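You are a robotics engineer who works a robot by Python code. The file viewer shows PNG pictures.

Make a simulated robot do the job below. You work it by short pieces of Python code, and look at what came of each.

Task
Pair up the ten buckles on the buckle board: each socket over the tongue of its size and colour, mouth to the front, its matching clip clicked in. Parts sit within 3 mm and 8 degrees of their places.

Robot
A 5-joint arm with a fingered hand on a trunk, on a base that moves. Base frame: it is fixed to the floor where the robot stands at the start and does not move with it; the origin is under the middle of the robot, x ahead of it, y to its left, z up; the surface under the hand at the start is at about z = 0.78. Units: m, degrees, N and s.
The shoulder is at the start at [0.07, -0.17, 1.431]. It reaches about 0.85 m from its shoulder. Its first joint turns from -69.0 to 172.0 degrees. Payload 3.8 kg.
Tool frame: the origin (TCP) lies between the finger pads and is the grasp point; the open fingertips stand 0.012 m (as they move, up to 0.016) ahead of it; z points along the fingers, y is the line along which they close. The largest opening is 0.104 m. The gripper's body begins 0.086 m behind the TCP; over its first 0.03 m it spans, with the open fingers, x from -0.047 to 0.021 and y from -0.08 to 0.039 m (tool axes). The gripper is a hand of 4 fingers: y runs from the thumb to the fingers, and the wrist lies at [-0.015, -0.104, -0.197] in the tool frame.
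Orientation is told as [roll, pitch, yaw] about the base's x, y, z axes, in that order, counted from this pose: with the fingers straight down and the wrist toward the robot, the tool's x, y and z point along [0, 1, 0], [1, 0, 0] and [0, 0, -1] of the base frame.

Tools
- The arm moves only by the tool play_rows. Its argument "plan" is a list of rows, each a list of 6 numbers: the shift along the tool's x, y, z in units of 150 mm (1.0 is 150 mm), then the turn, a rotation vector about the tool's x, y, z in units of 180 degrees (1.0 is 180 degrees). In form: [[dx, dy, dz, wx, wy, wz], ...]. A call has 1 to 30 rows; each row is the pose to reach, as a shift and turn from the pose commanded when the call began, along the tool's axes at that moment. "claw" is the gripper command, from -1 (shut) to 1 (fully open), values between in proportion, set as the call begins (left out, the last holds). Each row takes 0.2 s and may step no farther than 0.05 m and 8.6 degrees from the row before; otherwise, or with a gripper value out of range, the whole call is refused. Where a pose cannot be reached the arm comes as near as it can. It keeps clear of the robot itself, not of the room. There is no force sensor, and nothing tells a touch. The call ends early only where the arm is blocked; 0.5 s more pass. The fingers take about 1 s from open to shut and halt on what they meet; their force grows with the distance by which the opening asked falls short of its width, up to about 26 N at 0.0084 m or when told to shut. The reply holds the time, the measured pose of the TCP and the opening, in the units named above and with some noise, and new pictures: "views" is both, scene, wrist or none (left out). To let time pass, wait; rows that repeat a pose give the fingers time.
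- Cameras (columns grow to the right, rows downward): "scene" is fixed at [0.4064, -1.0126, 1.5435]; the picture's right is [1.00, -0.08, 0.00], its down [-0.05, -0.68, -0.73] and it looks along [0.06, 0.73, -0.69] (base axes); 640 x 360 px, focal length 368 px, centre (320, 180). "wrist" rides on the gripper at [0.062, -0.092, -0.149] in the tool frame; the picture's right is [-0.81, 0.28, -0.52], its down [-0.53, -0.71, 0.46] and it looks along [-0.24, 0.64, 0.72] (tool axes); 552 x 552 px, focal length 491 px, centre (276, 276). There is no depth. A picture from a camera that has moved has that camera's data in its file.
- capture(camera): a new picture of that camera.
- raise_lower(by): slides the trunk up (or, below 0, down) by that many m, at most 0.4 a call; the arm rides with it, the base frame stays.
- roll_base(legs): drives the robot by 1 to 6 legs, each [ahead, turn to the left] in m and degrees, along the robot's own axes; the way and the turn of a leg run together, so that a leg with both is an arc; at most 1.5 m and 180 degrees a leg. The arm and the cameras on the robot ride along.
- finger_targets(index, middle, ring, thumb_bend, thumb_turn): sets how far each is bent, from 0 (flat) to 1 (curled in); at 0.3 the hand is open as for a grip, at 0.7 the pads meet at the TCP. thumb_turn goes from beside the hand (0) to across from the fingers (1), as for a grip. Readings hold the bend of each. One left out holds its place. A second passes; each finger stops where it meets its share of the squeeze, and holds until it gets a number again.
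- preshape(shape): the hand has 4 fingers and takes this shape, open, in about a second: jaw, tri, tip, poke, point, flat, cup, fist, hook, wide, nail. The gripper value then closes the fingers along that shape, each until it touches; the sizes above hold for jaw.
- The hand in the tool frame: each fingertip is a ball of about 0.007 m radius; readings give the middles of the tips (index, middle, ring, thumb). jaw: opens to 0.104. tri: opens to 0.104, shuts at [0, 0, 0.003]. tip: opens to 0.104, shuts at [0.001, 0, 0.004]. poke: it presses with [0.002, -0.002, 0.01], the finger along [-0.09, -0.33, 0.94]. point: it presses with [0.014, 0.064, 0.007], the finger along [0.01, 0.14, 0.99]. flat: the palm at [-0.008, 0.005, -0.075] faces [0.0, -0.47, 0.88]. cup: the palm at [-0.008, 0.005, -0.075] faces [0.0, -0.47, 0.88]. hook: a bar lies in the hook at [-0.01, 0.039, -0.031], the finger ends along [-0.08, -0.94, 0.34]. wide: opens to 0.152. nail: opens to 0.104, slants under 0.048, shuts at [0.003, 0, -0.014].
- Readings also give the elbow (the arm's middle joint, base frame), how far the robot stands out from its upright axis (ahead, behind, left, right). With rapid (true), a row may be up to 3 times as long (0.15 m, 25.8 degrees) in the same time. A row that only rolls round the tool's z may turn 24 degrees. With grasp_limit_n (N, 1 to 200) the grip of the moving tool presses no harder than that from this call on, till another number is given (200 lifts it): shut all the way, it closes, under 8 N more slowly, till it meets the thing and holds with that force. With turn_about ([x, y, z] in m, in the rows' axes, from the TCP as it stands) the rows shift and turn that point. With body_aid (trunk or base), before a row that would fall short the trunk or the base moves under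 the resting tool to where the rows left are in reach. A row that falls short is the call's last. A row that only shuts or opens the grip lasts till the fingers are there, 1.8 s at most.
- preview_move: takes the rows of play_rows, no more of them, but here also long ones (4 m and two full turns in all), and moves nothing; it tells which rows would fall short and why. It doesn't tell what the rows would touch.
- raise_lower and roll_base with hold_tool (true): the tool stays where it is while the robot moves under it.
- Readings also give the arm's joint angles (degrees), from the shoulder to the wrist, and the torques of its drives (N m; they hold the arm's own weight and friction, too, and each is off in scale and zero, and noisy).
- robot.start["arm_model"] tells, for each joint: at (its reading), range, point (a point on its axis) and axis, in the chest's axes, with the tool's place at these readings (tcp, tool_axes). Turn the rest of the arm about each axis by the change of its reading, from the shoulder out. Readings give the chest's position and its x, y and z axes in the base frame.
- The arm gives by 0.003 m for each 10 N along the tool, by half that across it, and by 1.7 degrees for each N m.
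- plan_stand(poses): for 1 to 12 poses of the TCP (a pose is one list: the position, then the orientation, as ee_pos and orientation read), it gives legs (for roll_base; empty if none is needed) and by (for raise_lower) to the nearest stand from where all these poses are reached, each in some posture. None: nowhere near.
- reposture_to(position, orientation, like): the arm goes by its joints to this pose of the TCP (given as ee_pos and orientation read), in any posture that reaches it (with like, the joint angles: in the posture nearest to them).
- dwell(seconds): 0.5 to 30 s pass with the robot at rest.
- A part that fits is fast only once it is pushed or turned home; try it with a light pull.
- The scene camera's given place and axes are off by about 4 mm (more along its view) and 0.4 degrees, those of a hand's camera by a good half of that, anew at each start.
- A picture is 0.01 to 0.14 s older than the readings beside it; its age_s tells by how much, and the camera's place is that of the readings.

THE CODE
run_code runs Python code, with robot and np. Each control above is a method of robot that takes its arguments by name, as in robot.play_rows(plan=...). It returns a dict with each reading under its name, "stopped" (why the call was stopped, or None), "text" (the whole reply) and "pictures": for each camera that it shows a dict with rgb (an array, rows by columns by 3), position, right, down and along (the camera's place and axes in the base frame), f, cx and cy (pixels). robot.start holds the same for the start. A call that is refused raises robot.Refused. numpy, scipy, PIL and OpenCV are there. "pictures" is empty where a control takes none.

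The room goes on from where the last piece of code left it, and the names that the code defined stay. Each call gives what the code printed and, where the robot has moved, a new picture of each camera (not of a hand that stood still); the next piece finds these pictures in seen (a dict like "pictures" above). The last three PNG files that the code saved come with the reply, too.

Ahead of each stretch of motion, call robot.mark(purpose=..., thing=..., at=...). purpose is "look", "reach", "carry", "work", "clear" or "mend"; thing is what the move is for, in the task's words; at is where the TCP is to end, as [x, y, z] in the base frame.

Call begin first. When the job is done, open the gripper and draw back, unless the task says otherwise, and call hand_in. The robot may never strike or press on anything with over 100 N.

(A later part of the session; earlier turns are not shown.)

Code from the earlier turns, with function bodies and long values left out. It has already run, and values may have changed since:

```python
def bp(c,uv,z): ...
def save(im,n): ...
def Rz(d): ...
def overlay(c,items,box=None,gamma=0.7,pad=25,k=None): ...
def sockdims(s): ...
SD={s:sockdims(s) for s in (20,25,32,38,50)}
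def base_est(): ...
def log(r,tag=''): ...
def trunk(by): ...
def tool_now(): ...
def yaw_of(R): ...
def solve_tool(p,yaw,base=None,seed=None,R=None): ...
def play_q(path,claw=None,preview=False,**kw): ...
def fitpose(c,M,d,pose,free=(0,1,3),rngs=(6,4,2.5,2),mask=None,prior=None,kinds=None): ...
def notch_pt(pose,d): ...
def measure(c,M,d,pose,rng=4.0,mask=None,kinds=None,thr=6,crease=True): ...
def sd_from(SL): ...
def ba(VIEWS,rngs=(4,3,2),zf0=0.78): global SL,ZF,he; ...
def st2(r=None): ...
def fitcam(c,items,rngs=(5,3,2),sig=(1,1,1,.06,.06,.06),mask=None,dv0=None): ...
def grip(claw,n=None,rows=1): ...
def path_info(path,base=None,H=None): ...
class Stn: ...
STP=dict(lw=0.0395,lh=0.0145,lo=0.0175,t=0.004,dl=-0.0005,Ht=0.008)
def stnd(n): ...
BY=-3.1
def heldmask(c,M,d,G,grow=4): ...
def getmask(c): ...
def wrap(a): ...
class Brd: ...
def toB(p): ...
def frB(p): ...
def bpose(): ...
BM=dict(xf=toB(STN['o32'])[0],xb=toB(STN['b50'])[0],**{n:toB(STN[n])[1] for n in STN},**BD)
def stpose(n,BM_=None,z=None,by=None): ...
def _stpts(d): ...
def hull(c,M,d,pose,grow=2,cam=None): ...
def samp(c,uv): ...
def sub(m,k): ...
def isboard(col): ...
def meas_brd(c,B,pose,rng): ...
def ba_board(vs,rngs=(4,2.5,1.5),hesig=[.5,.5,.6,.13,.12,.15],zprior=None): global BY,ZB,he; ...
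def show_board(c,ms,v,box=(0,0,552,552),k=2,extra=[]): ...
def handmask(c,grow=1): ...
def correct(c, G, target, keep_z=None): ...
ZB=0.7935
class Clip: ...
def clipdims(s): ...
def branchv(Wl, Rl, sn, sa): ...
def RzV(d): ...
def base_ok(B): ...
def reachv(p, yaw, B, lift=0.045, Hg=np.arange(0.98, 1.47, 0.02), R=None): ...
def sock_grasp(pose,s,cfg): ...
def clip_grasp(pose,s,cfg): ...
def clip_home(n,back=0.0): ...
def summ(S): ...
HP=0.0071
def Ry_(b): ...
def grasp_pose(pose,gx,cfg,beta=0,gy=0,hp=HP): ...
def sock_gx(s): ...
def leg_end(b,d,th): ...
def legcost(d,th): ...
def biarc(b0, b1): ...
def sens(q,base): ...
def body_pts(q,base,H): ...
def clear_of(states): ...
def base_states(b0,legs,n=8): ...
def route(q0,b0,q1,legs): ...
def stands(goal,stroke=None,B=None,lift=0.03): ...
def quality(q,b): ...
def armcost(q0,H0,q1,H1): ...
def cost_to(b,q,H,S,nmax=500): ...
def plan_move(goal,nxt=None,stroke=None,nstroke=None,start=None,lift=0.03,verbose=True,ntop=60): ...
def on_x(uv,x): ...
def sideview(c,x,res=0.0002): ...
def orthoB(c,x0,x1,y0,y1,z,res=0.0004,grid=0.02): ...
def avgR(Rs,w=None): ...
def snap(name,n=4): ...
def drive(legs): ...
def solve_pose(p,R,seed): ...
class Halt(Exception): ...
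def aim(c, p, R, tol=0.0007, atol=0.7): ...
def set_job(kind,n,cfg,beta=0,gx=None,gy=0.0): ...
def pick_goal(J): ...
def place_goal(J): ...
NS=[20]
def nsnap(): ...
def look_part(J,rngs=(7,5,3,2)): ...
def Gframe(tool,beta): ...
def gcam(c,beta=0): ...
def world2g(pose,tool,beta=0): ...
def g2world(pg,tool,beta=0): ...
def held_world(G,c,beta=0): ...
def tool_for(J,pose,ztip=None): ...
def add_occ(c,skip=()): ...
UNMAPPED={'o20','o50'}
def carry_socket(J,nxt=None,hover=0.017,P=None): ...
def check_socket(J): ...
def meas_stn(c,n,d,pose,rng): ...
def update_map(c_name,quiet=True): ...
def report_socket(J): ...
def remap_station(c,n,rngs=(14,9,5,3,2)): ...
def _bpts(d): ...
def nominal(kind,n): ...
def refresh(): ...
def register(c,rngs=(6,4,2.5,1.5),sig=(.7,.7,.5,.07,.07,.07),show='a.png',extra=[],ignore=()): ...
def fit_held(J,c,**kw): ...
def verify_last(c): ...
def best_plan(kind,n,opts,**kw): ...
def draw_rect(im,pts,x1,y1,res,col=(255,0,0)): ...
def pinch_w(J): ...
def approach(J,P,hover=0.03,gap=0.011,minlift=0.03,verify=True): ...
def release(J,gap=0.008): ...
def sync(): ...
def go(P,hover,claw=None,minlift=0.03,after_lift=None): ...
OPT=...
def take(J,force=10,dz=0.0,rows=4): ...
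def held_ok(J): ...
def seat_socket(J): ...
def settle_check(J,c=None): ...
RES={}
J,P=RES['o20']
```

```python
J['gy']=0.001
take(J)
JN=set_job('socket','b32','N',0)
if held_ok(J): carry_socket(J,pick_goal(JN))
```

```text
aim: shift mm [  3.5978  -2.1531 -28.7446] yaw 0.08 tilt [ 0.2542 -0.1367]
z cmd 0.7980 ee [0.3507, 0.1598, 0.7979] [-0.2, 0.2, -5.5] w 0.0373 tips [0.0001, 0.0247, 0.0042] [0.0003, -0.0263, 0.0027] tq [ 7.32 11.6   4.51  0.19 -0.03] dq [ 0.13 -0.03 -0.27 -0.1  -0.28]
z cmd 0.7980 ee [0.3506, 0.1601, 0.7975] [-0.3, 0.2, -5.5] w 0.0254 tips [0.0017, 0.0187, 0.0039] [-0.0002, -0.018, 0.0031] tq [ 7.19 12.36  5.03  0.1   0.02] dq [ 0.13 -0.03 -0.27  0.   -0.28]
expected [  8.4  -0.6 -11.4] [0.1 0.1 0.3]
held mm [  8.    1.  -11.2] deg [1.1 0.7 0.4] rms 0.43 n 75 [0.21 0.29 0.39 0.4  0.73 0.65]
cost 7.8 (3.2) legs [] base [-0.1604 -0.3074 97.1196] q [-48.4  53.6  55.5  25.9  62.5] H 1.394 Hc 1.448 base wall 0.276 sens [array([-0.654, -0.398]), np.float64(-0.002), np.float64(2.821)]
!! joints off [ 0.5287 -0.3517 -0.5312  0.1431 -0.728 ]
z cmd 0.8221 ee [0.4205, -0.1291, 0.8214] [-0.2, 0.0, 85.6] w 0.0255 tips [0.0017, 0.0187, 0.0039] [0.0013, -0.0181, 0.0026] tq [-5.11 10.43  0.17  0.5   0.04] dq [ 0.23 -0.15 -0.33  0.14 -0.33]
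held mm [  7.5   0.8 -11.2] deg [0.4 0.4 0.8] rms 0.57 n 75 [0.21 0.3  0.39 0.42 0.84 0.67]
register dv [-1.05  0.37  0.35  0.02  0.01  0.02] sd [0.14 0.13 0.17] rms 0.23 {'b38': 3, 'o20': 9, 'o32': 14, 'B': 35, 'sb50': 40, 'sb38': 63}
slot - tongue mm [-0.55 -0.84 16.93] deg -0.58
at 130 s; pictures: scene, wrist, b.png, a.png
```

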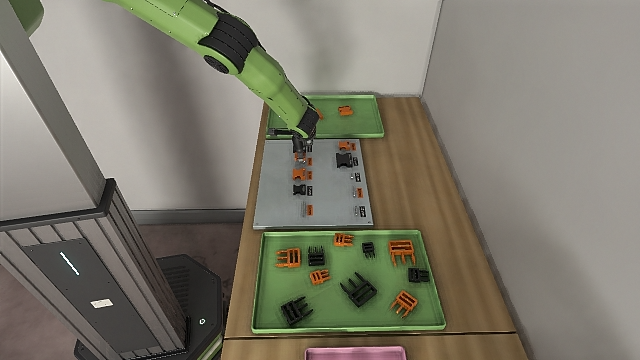

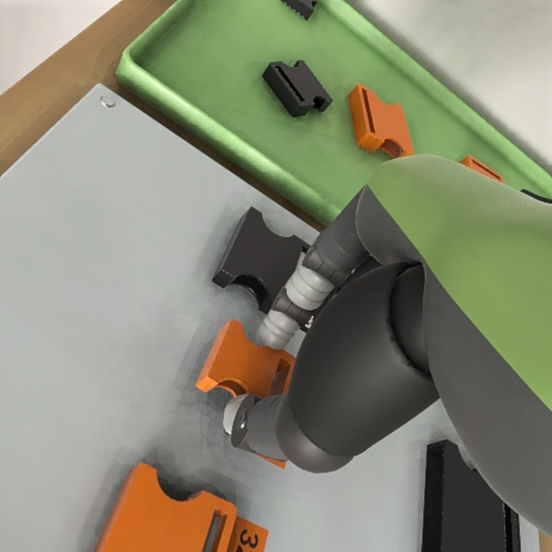

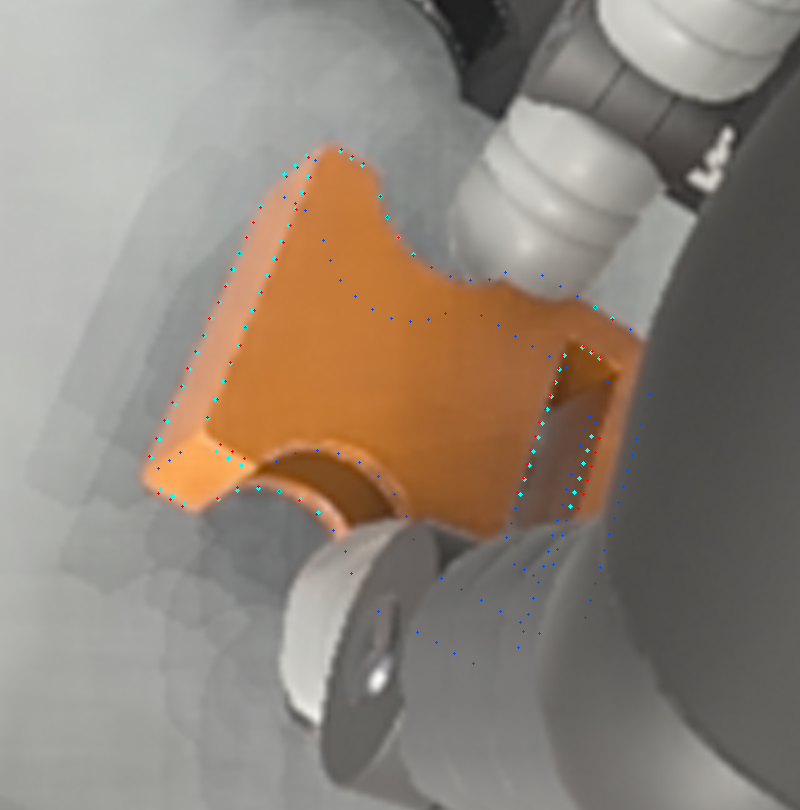

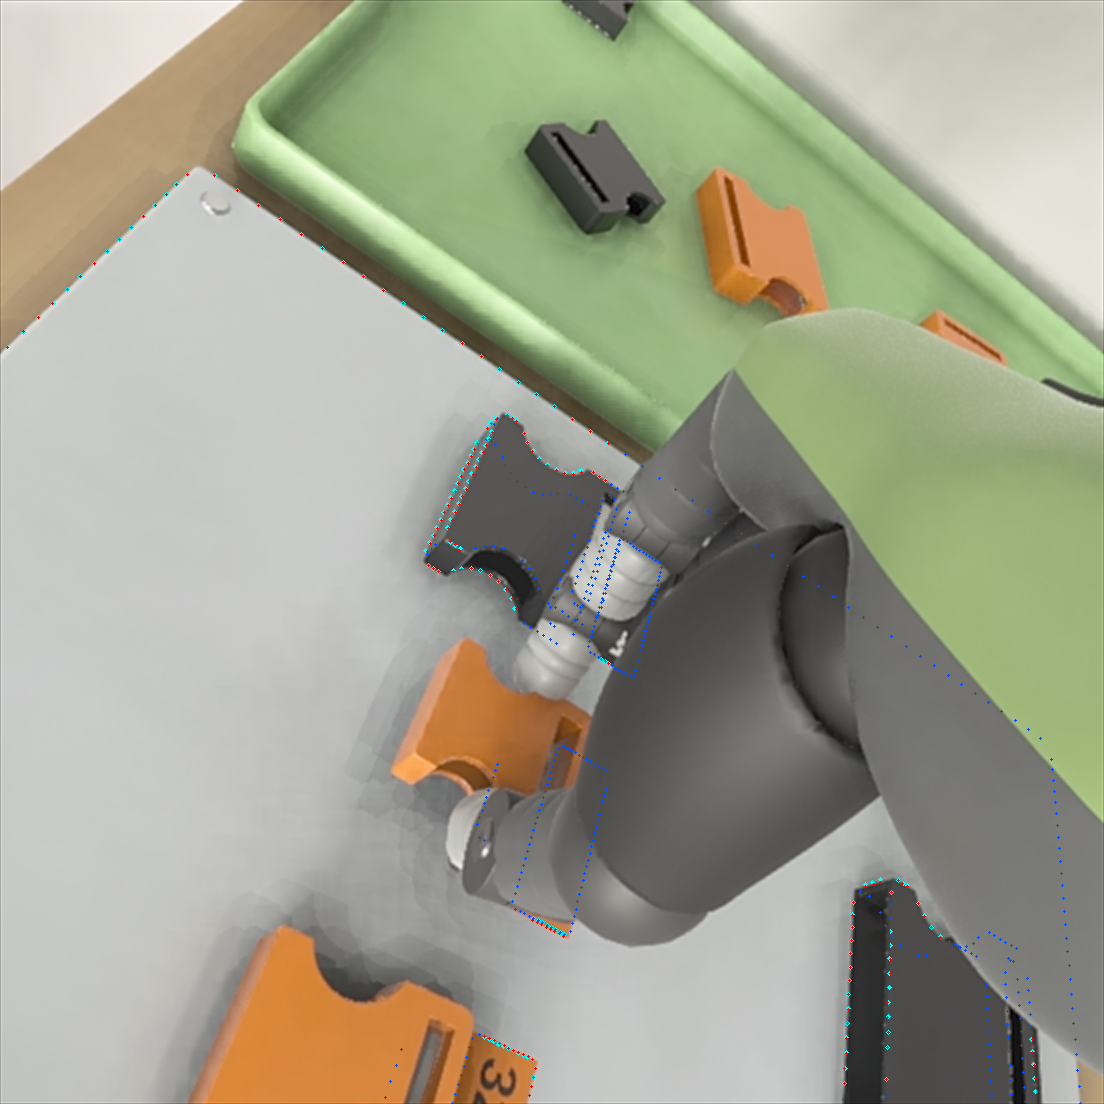

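```python
for s_ in SD: SD[s_]['sw']=0.0047
fit_held(J,J['c'],show=None,rngs=(2,)); report_socket(J)
seat_socket(J)
hw,_=held_world(J['G'],J['c'],J['beta'])
if hw[2]-ZB<0.003 and abs(J['G'][5])<9:
    release(J); JP=J; settle_check(J)
```

```text
held mm [  7.5   0.6 -11. ] deg [0.3 0.1 0.6] rms 0.39 n 74 [0.2  0.29 0.38 0.4  0.82 0.64]
slot - tongue mm [-0.51 -0.99 17.12] deg -0.74
aim: shift mm [  0.5662   0.8616 -16.9312] yaw 0.74 tilt [-0. -0.]
z cmd 0.8051 ee [0.4205, -0.1278, 0.8052] [-0.1, -0.1, 86.3] w 0.0254 tips [0.0017, 0.0187, 0.0039] [0.0013, -0.0181, 0.0026] tq [-4.98 10.3   0.29  0.39 -0.01] dq [ 0.17 -0.11 -0.37  0.18 -0.22]
held mm [ 7.5 -0.2 -9.8] deg [-0.3 -0.9  0. ] rms 0.27 n 73 [0.21 0.35 0.46 0.4  0.91 0.64]
register dv [-0.67  0.02  0.13 -0.   -0.01  0.03] sd [0.12 0.11 0.16] rms 0.12 {'o32': 15, 'B': 36, 'sb50': 24, 'sb38': 59}
change in hand [-0.1 -0.8  1.2 -0.5 -1.  -0.5] slot - tongue mm [ 0.23 -1.07  1.28] deg -0.58
z cmd 0.8051 ee [0.4206, -0.1278, 0.8049] [-0.1, -0.2, 86.2] w 0.036 tips [-0.0001, 0.0251, 0.0043] [0.0002, -0.0249, 0.0033] tq [-5.63 10.87  0.19  0.46  0.06] dq [ 0.27 -0.11 -0.37  0.18 -0.32]
register dv [-0.69 -0.28 -0.14 -0.01 -0.01  0.03] sd [0.12 0.11 0.16] rms 0.11 {'b38': 3, 'o32': 15, 'B': 36, 'sb50': 24, 'sb38': 61}
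flat fit off [ 0.36 -0.22  0.  ] deg -0.6 rms 0.57 n 96
free fit off [ 0.29 -0.07  0.03] [-0.3  1.9  0.1] rms 0.43
at 133 s; pictures: scene, wrist, b.png
```

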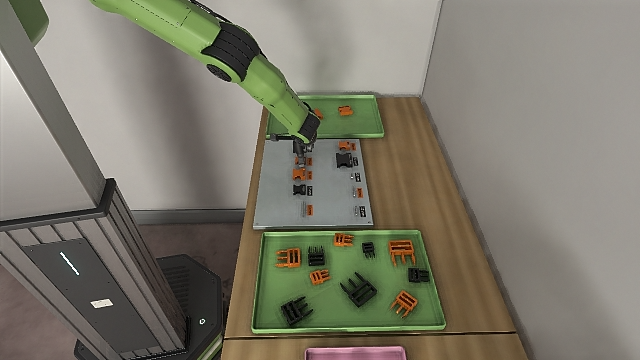

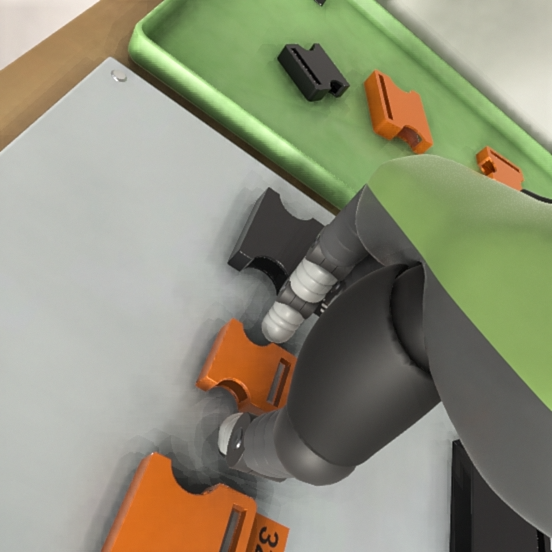

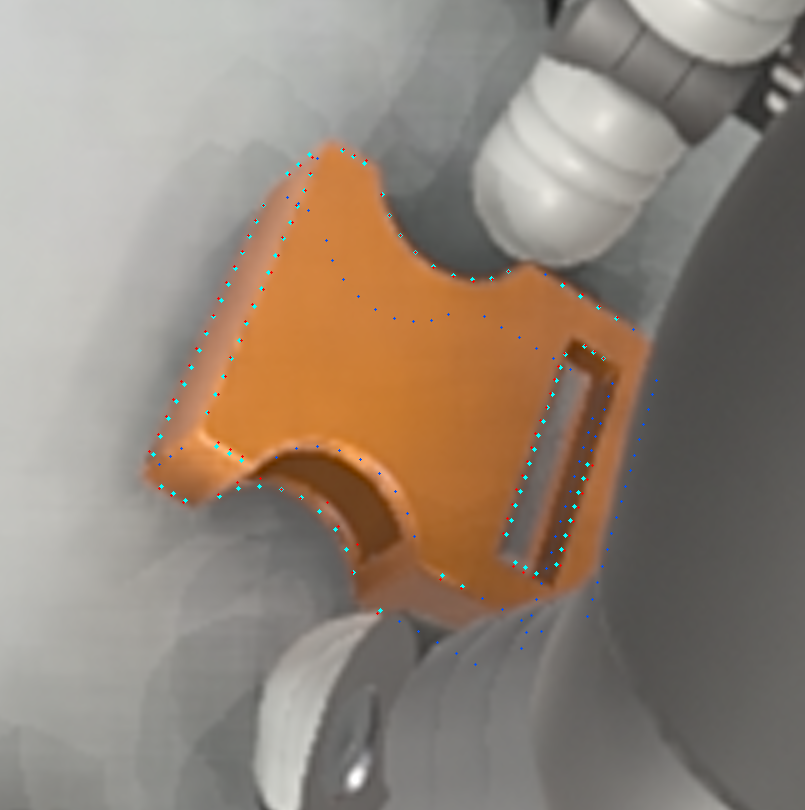

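```python
J,P=best_plan('socket','b32',[('N',0),('N',-10),('N',10)])
c=approach(J,P)
```

```text
N 0 total 9.8 | legs [] base [-0.16 -0.31 97.12] q [ 21.  37.  37. -78. 112.] H 1.37/1.45 wall 0.263 base | legs [[-0.22, 0.0]] q [-50.  64.  38.  45.  73.] H 1.30/1.43
N -10 total 10.6 | legs [] base [-0.16 -0.31 97.12] q [ 29.  39.  32. -87. 101.] H 1.33/1.44 wall 0.285 base | legs [[-0.1, -10.0]] q [-48.  62.  39.  41.  56.] H 1.32/1.41
N 10 total 11.2 | legs [] base [-0.16 -0.31 97.12] q [ 11.  37.  51. -76. 123.] H 1.37/1.45 wall 0.240 base | legs [[-0.26, 0.0]] q [-52.  71.  33.  58.  85.] H 1.24/1.43
register dv [-0.83  0.72  0.56 -0.01  0.01  0.06] sd [0.13 0.13 0.17] rms 0.21 {'b38': 24, 'o20': 35, 'o32': 13, 'o25': 27, 'b50': 8, 'B': 45, 'sb50': 44, 'so25': 19, 'sb38': 82}
CHECK orange 20 mm socket off mm [ 0.42 -0.32  0.  ] deg -1.1 rms 0.37 n 119
z cmd 0.8267 ee [0.3996, 0.1097, 0.8256] [-0.2, 0.0, -34.4] w 0.0499 tips [-0.0003, 0.032, 0.0032] [-0.0004, -0.0332, 0.0027] tq [ 8.25 12.72  3.95  0.01  0.06] dq [ 0.15  0.07 -0.06 -0.08 -0.07]
fit [   0.3943    0.0984    0.7858 -124.3304] moved mm [ 0.2504 -0.4416] deg 0.1 rms 0.37 n 109 [0.0609 0.0546 0.1892]
at 140 s; pictures: scene, wrist, c.png, a.png
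```

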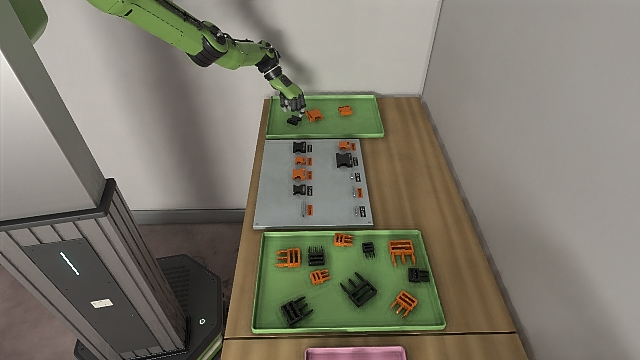

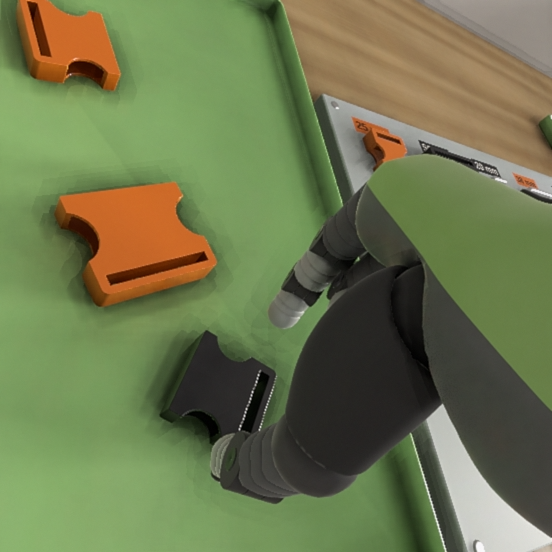

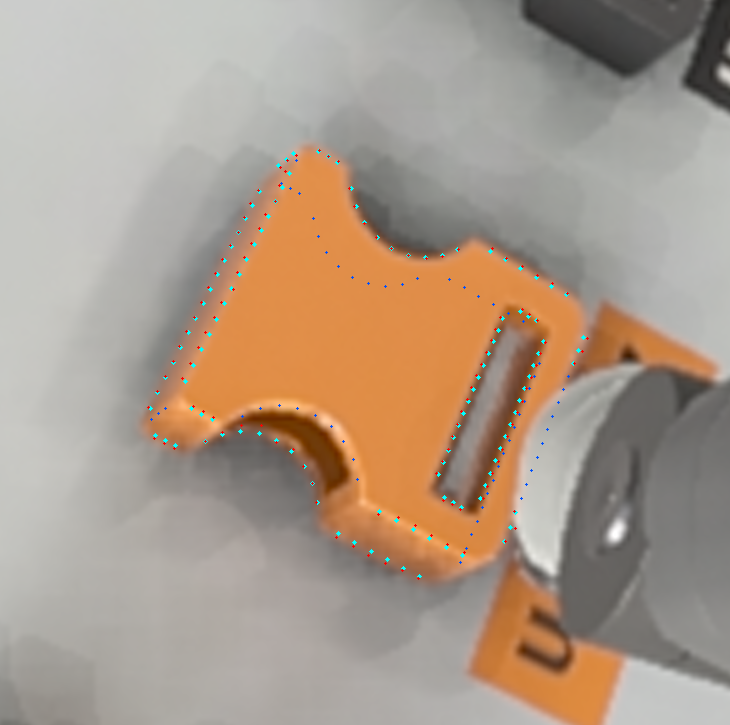

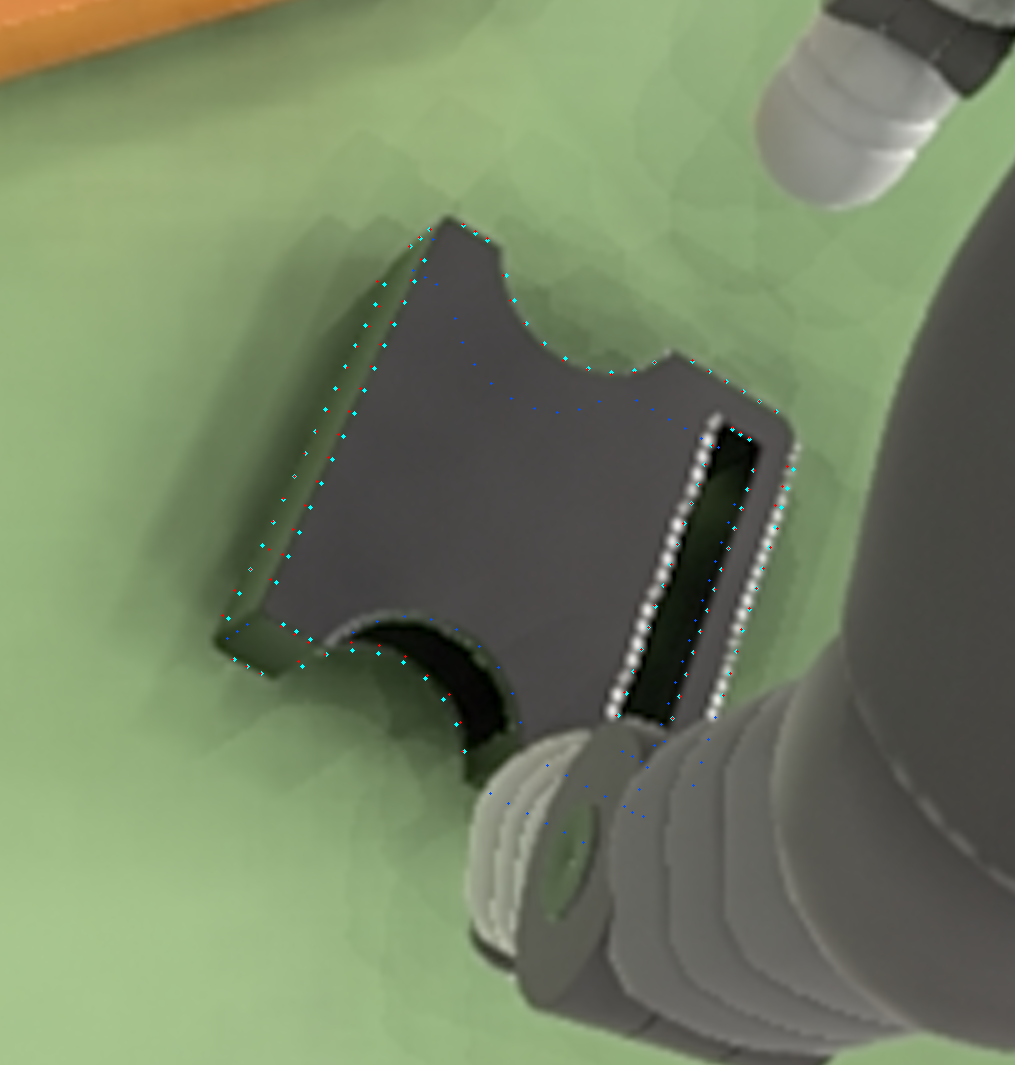

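```python
YB_MIN=-0.35
def base_ok(B):
    Bb=B[...,:2]@Rz(BY)[:2,:2]; return (Bb[...,0]<-0.022)&(Bb[...,1]<-0.012)&(Bb[...,1]>YB_MIN)
_biarc=biarc
def biarc(b0,b1):
    c,d1,t1,d2,t2=_biarc(b0,b1); return c+1e3*~base_ok(b1),d1,t1,d2,t2
take(J)
JN=set_job('socket','o38','F',0)
if held_ok(J): carry_socket(J,pick_goal(JN))
```

```text
aim: shift mm [  0.936   -1.6366 -29.7134] yaw 0.12 tilt [ 0.0512 -0.0475]
z cmd 0.7970 ee [0.4003, 0.1081, 0.7969] [-0.1, 0.0, -34.4] w 0.0499 tips [-0.0003, 0.032, 0.0032] [-0.0004, -0.0332, 0.0027] tq [ 7.65 12.01  4.    0.02  0.08] dq [ 0.13 -0.03  0.08 -0.24  0.09]
z cmd 0.7970 ee [0.3983, 0.1079, 0.7954] [-0.2, 0.1, -34.4] w 0.0366 tips [0.0001, 0.0246, 0.0045] [0.0, -0.0246, 0.0028] tq [ 8.12 12.07  4.18 -0.03  0.02] dq [ 0.03 -0.03  0.08 -0.24  0.09]
expected [ 10.6   1.  -10.6] [0.1 0.1 0.1]
held mm [ 10.4  -0.2 -10.2] deg [ 0.6 -0.2 -1.2] rms 0.26 n 68 [0.2  0.39 0.35 0.32 0.69 0.64]
cost 11.7 (6.4) legs [[0.0, -25.0]] base [-0.1604 -0.3078 72.1139] q [-55.6  77.8  41.2  57.4  66.4] H 1.232 Hc 1.414 base wall 0.261 sens [array([-1.404,  0.134]), np.float64(-0.003), np.float64(5.012)]
base [-0.1605 -0.3071 71.893 ] miss [-0.0001  0.0007 -0.2209]
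z cmd 0.8221 ee [0.5501, -0.3518, 0.823] [0.0, -0.2, 86.0] w 0.0359 tips [0.0001, 0.0246, 0.0045] [-0.0003, -0.0248, 0.0032] tq [-2.05 10.92 -1.53  0.35 -0.03] dq [ 0.07 -0.12 -0.29  0.21  0.02]
held mm [11.8 -0.3 -9.9] deg [ 0.1 -1.4 -8.5] rms 0.36 n 69 [0.19 0.3  0.38 0.34 0.58 0.71]
register dv [-0.34 -0.5  -0.59 -0.04 -0.    0.1 ] sd [0.09 0.14 0.17] rms 0.12 {'o20': 54, 'o32': 50, 'b25': 60, 'o50': 19, 'o25': 41, 'b50': 31, 'b20': 36, 'o38': 4, 'B': 38, 'sb50': 92, 'so25': 90, 'sb25': 46, 'so20': 14}
slot - tongue mm [ 1.72 -2.78 18.08] deg -0.37
at 155 s; pictures: scene, wrist, b.png, a.png
```

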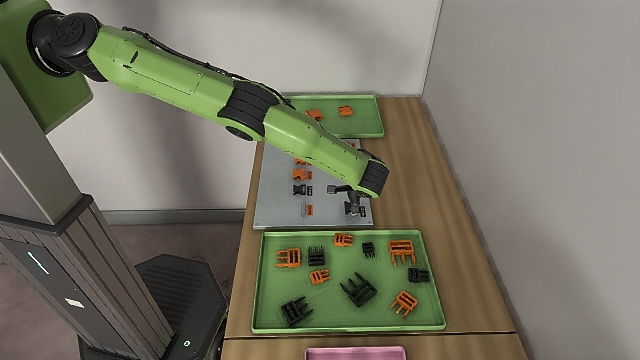

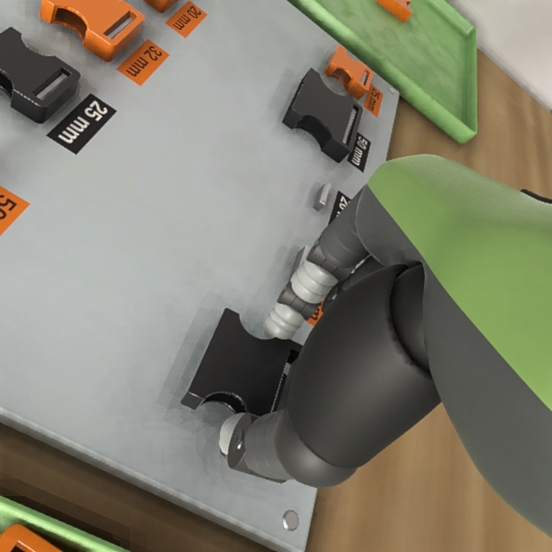

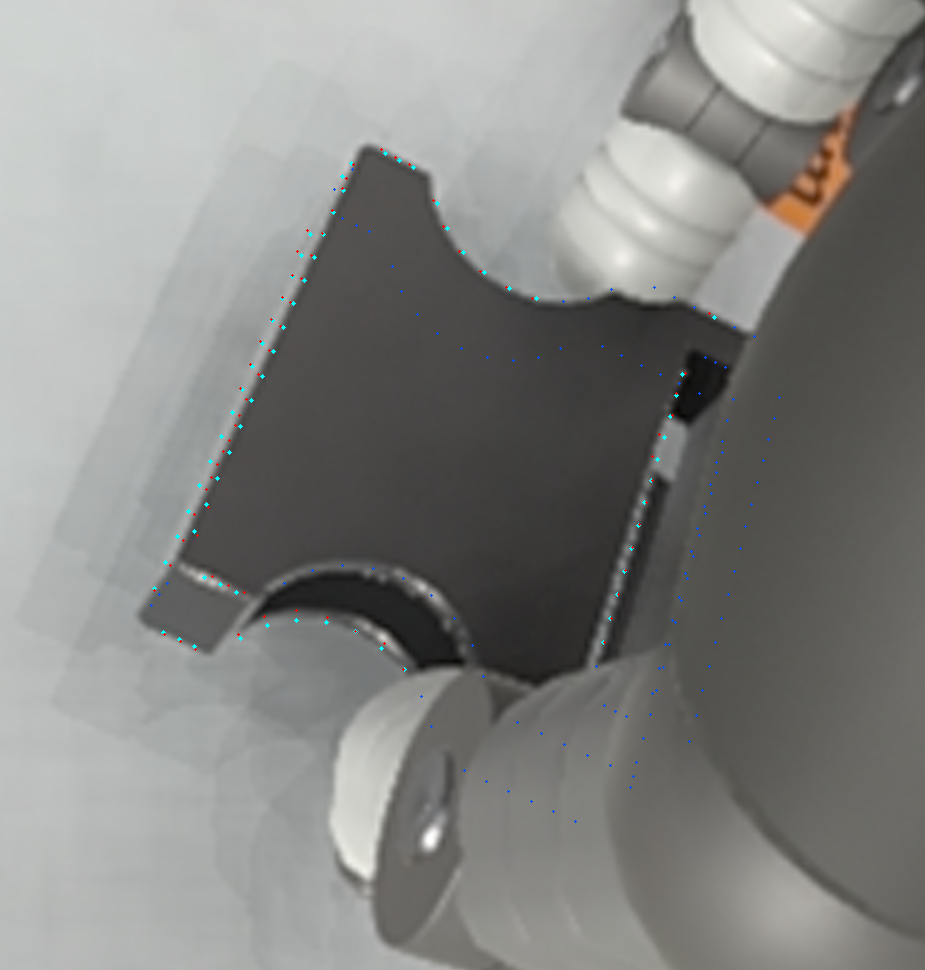

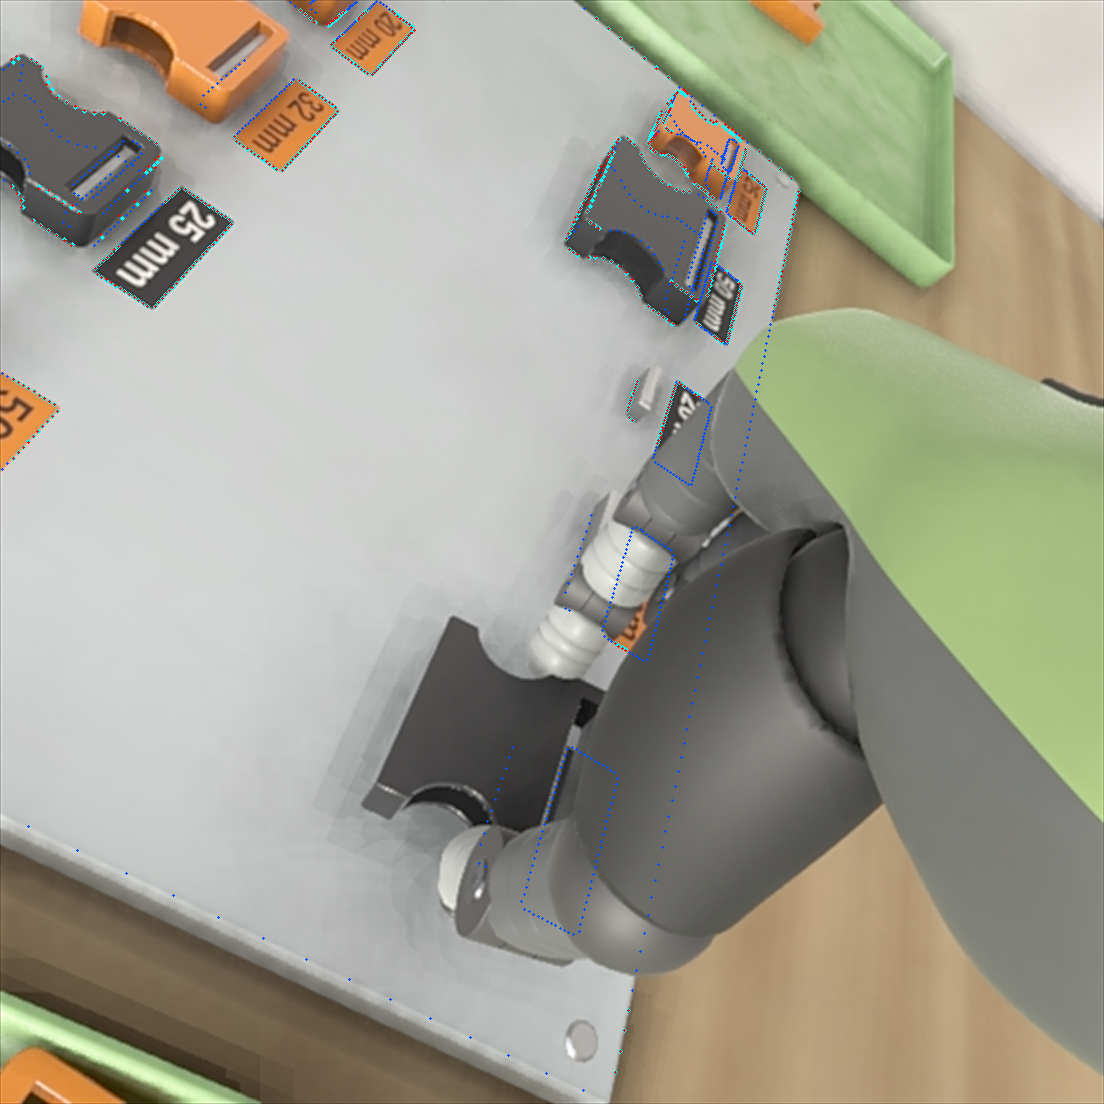

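```python
c=J['c']
save(overlay(c,[(Stn,stnd('b32'),stpose('b32'),None)],box=(265,340,315,400),k=16),'a.png')
ms=update_map('V%d'%NS[0])
G=fit_held(J,c,rngs=(3,2),prior=[4,4,0.4,5,1.2,10]); register(c,show=None); report_socket(J)
print(toB(bp(c,np.array([286.,373.]),ZB)),BM['b32']+STP['lw']/2)
```

```text
he [-0.4031 -2.4071 -6.915  -0.1146 -0.0716 -0.2798] z 0.7939 +- 0.40 yaw -3.33 0.08 {'lw': 39.53, 'lh': 14.66, 'lo': 18.18, 't': 4.0, 'dl': -0.72, 'Ht': 8.0} rms 0.2311665291030758
V50 [-0.2341 -0.3502 -0.5082 -0.0396 -0.0098  0.1111] {'o20': 54, 'o32': 51, 'b25': 60, 'o50': 19, 'o25': 41, 'b50': 31, 'b20': 35, 'o38': 4, 'B': 38}
{'xf': (434.2, 0.5), 'xb': (579.6, 0.5), 'x0': (301.4, 0.5), 'x1': (621.0, 0.5), 'y1': (14.3, 0.7), 'b38': (-35.0, 0.7), 'o20': (-102.0, 0.7), 'o32': (-166.3, 0.7), 'b25': (-232.9, 0.7), 'o50': (-308.3, 0.7), 'o25': (-28.3, 0.7), 'b50': (-103.9, 0.7), 'b20': (-177.0, 0.7), 'o38': (-244.2, 0.7), 'b32': (-316.9, 0.8)}
held mm [12.  -0.2 -9.8] deg [ -0.3  -1.8 -10.1] rms 0.46 n 56 [0.17 0.29 0.36 0.3  0.58 0.76]
register dv [-0.26 -0.36 -0.52 -0.04 -0.    0.1 ] sd [0.09 0.14 0.17] rms 0.11 {'o20': 51, 'o32': 51, 'b25': 60, 'o50': 19, 'o25': 38, 'b50': 30, 'b20': 36, 'o38': 4, 'B': 38, 'sb50': 92, 'so25': 90, 'sb25': 43, 'so20': 14}
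slot - tongue mm [ 2.03 -2.67 18.21] deg -0.82
[ 0.5915 -0.2968] -0.297173035398035
at 155 s; pictures: a.png, b.png
```

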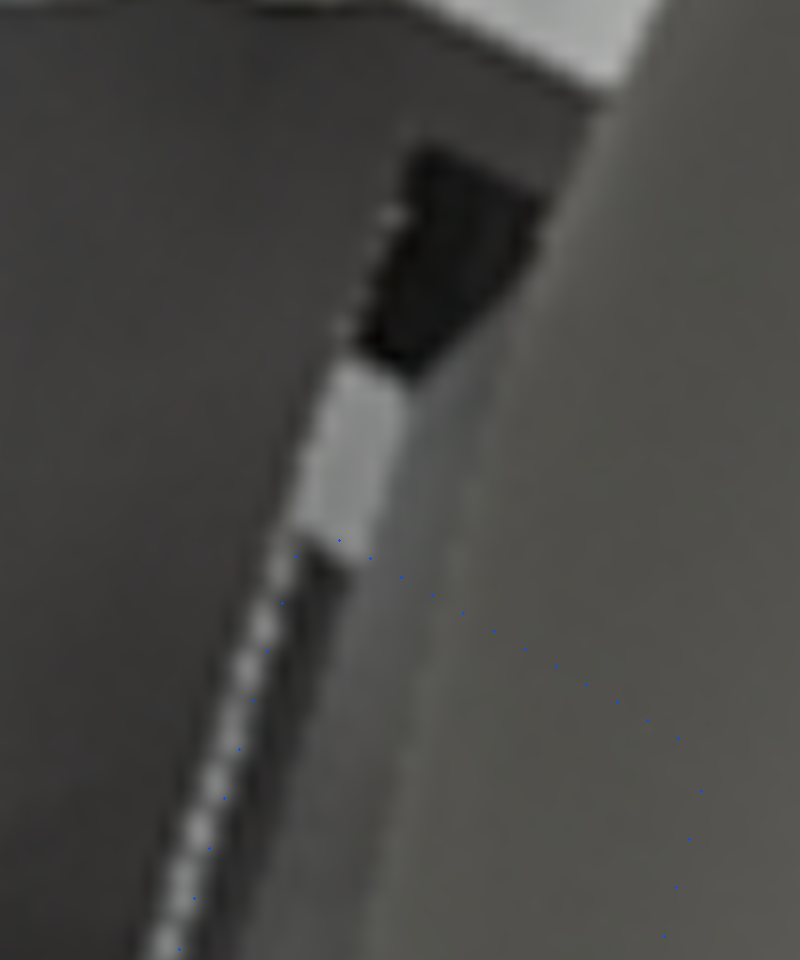

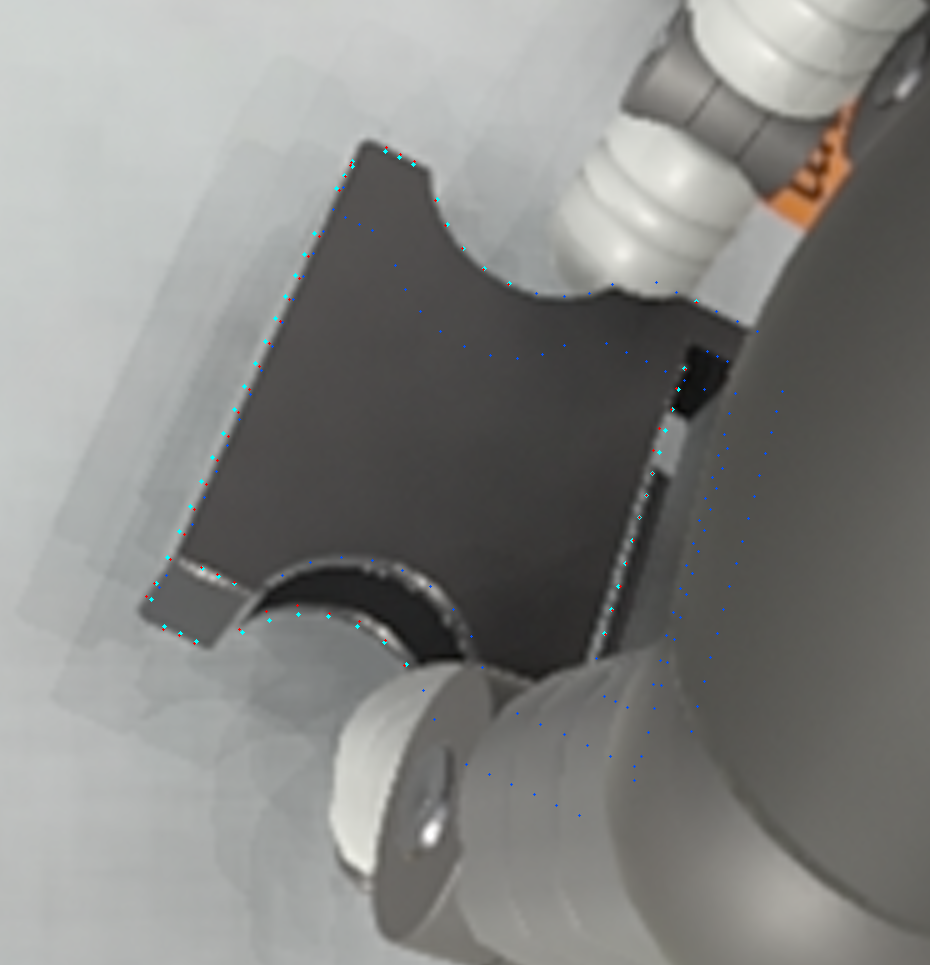

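```python
BM['b32']-=0.0003
def seat_socket(J,dx=0.0,auto=True):
    c=J['c']; p,R=tool_for(J,stpose(J['n']),ZB+HP+0.0003)
    hw,_=held_world(J['G'],c,J['beta']); pt,Rt=c['toolfit']; dR=Rz(wrap(BY-hw[3])); z=p[2]
    p=stpose(J['n'])[:3]+Rz(BY)@[dx,0,0]+dR@(pt-hw[:3]); p[2]=z
    by=aim(c,p,dR@Rt,tol=0.0005,atol=0.8); trunk(by); st2()
    Gb=J['G'].copy(); c=nsnap(); G0=J['G_pick'].copy(); fit_held(J,c,rngs=(8,5,3,2),prior=[4,4,0.8,5,3,10],G0=G0); register(c,show=None); J['c']=c
    hw,_=held_world(J['G'],c,J['beta']); print('change in hand',np.round((J['G']-Gb)*[1e3,1e3,1e3,1,1,1],1),'slot - tongue mm',np.round(Rz(-BY)@(hw[:3]-stpose(J['n'])[:3])*1000,2),'deg %.2f'%wrap(hw[3]-BY))
    if auto and hw[2]-ZB<0.003 and abs(J['G'][5])<9 and abs(J['G'][4])<6:
        release(J); globals()['JP']=J; settle_check(J)
seat_socket(J,dx=0.0006)
```

```text
aim: shift mm [ -1.3055   2.2766 -16.8366] yaw 0.82 tilt [-0. -0.]
z cmd 0.8052 ee [0.5498, -0.3493, 0.8057] [0.1, -0.1, 86.8] w 0.0358 tips [0.0001, 0.0246, 0.0045] [-0.0003, -0.0248, 0.0032] tq [-1.85 10.5  -0.88  0.64  0.07] dq [ 0.13 -0.07 -0.45  0.38  0.16]
held mm [10.8 -1.6 -9.1] deg [-0.4 -2.4 -2.3] rms 0.34 n 69 [0.2  0.35 0.42 0.29 0.58 0.58]
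register dv [-0.53 -0.51 -0.32  0.01 -0.01  0.04] sd [0.08 0.15 0.16] rms 0.12 {'o20': 29, 'o32': 50, 'b25': 60, 'o50': 23, 'o25': 39, 'b50': 33, 'b20': 23, 'B': 37, 'sb50': 92, 'so25': 91, 'sb25': 43}
change in hand [-1.3 -1.4  0.7 -0.1 -0.6  7.8] slot - tongue mm [-0.06 -1.02  2.49] deg -0.23
z cmd 0.8052 ee [0.5481, -0.3505, 0.804] [0.1, -0.1, 86.8] w 0.0478 tips [0.0002, 0.0304, 0.0045] [0.0002, -0.0326, 0.003] tq [-1.83 11.73 -1.9   0.39  0.03] dq [ 0.13 -0.17 -0.25  0.28  0.06]
register dv [-0.4  -0.28  0.02 -0.02 -0.03  0.04] sd [0.08 0.15 0.16] rms 0.12 {'o20': 28, 'o32': 51, 'b25': 60, 'o50': 25, 'o25': 37, 'b50': 30, 'b20': 20, 'o38': 3, 'B': 38, 'sb50': 93, 'so25': 90, 'sb25': 43}
flat fit off [ 0.16 -0.4   0.  ] deg 0.4 rms 0.50 n 73
free fit off [-0.3  -1.69  1.89] [-0.3 -2.1 -0.8] rms 0.36
at 158 s; pictures: scene, wrist, b.png
```

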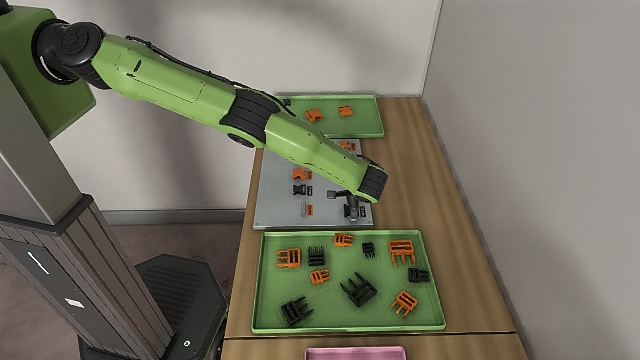

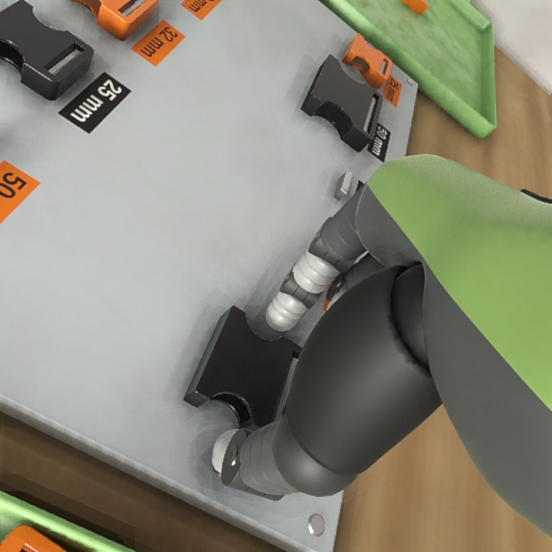

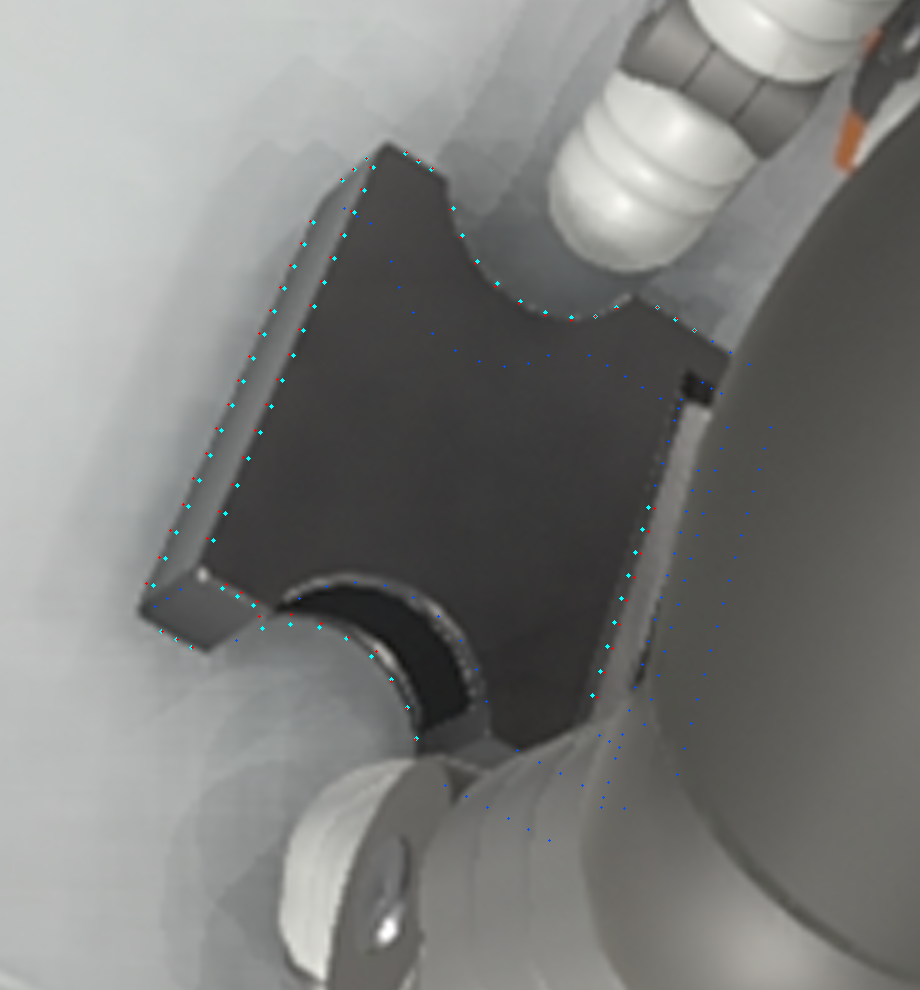

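```python
def sock_gx(s): d=SD[s]; return -(d['Lf']-d['Lr'])/2
OPT={'o38':[('F',0),('F',8),('F',15)],'b20':[('N',-25),('N',-30)],'o50':[('F',0),('F',10),('F',20)]}; RES={}
for n in OPT:
    print(n); RES[n]=best_plan('socket',n,OPT[n])
```

```text
o38
F 0 total 10.1 | legs [[0.09, 7.5]] base [-0.14 -0.22 79.43] q [ 43.  39.  17. -41.  49.] H 1.29/1.35 wall 0.268 base | legs [[-0.09, -15.0]] q [ 40.  41.  16. -86. 122.] H 1.31/1.35
F 8 total 10.6 | legs [[0.08, 0.0]] base [-0.14 -0.24 71.93] q [ 49.  32.  16. -37.  48.] H 1.27/1.37 wall 0.246 base | legs [[0.0, -20.0]] q [  20.   36.   59. -102.  128.] H 1.30/1.34
F 15 total 12.4 | legs [[0.3, 17.5]] base [-0.11 -0.01 89.43] q [-54.  69.  68. -15. 145.] H 1.31/1.35 wall 0.269 base | legs [[0.0, -50.0]] q [  8.  39.  54. -75. 128.] H 1.37/1.41
b20
N -25 total 9.9 | legs [[0.27, 2.5]] base [-0.08 -0.05 74.43] q [-55. 112.  95.  41.  12.] H 1.17/1.26 wall 0.299 base | legs [[0.0, -40.0]] q [-47.  97.  90.  15.  42.] H 1.19/1.23
N -30 total 10.3 | legs [[0.26, 5.0]] base [-0.09 -0.06 76.93] q [-54. 106.  92.  42.   7.] H 1.17/1.26 wall 0.298 base | legs [[0.0, -42.5]] q [-44.  95.  94.  10.  38.] H 1.18/1.23
o50
F 0 total 11.1 | legs [[0.21, 7.5]] base [-0.11 -0.1  79.43] q [-55.  93.  79.  28.  70.] H 1.23/1.27 wall 0.236 base | legs [[0.0, -47.5]] q [  -4.   31.   87. -104.  122.] H 1.35/1.38
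F 10 total 12.0 | legs [[0.27, 2.5]] base [-0.08 -0.05 74.43] q [-58.  96.  79.  37.  74.] H 1.22/1.27 wall 0.239 base | legs [[0.0, -47.5]] q [ -15.   36.  102. -100.  129.] H 1.32/1.35
F 20 total 13.0 | legs [[0.3, 2.5]] base [-0.07 -0.02 74.43] q [-60.  96.  74.  50.  79.] H 1.21/1.26 wall 0.243 base | legs [[0.0, -30.0]] q [-35.  38.  83. -71. 161.] H 1.42/1.46
at 158 s; pictures: none, as the robot has not moved
```

```python
J,P=RES['o38']; c=approach(J,P)
```

```text
register dv [-1.03 -0.   -0.13 -0.01 -0.01  0.08] sd [0.15 0.11 0.19] rms 0.14 {'b38': 40, 'o20': 55, 'o32': 49, 'b25': 62, 'o25': 50, 'b50': 35, 'b20': 78, 'o38': 69, 'b32': 47, 'B': 77, 'sb50': 81, 'so25': 83, 'sb38': 87, 'sb25': 50, 'so20': 93}
CHECK black 32 mm socket off mm [ 0.7  -0.21  0.  ] deg 0.7 rms 0.72 n 129
base [-0.139  -0.2186 79.4789] miss [-0.001   0.0021  0.0466]
z cmd 0.8267 ee [0.5952, 0.1578, 0.8266] [0.2, 0.0, 7.8] w 0.0551 tips [-0.0006, 0.0367, 0.0034] [-0.0001, -0.0354, 0.0022] tq [11.25 10.56  5.31  0.63  0.09] dq [-0.   -0.02  0.16 -0.13  0.08]
fit [ 0.5943  0.1752  0.7858 97.7703] moved mm [ 0.1693 -0.4137] deg 0.0 rms 0.34 n 111 [0.0665 0.0417 0.1653]
at 167 s; pictures: scene, wrist, c.png, a.png
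```

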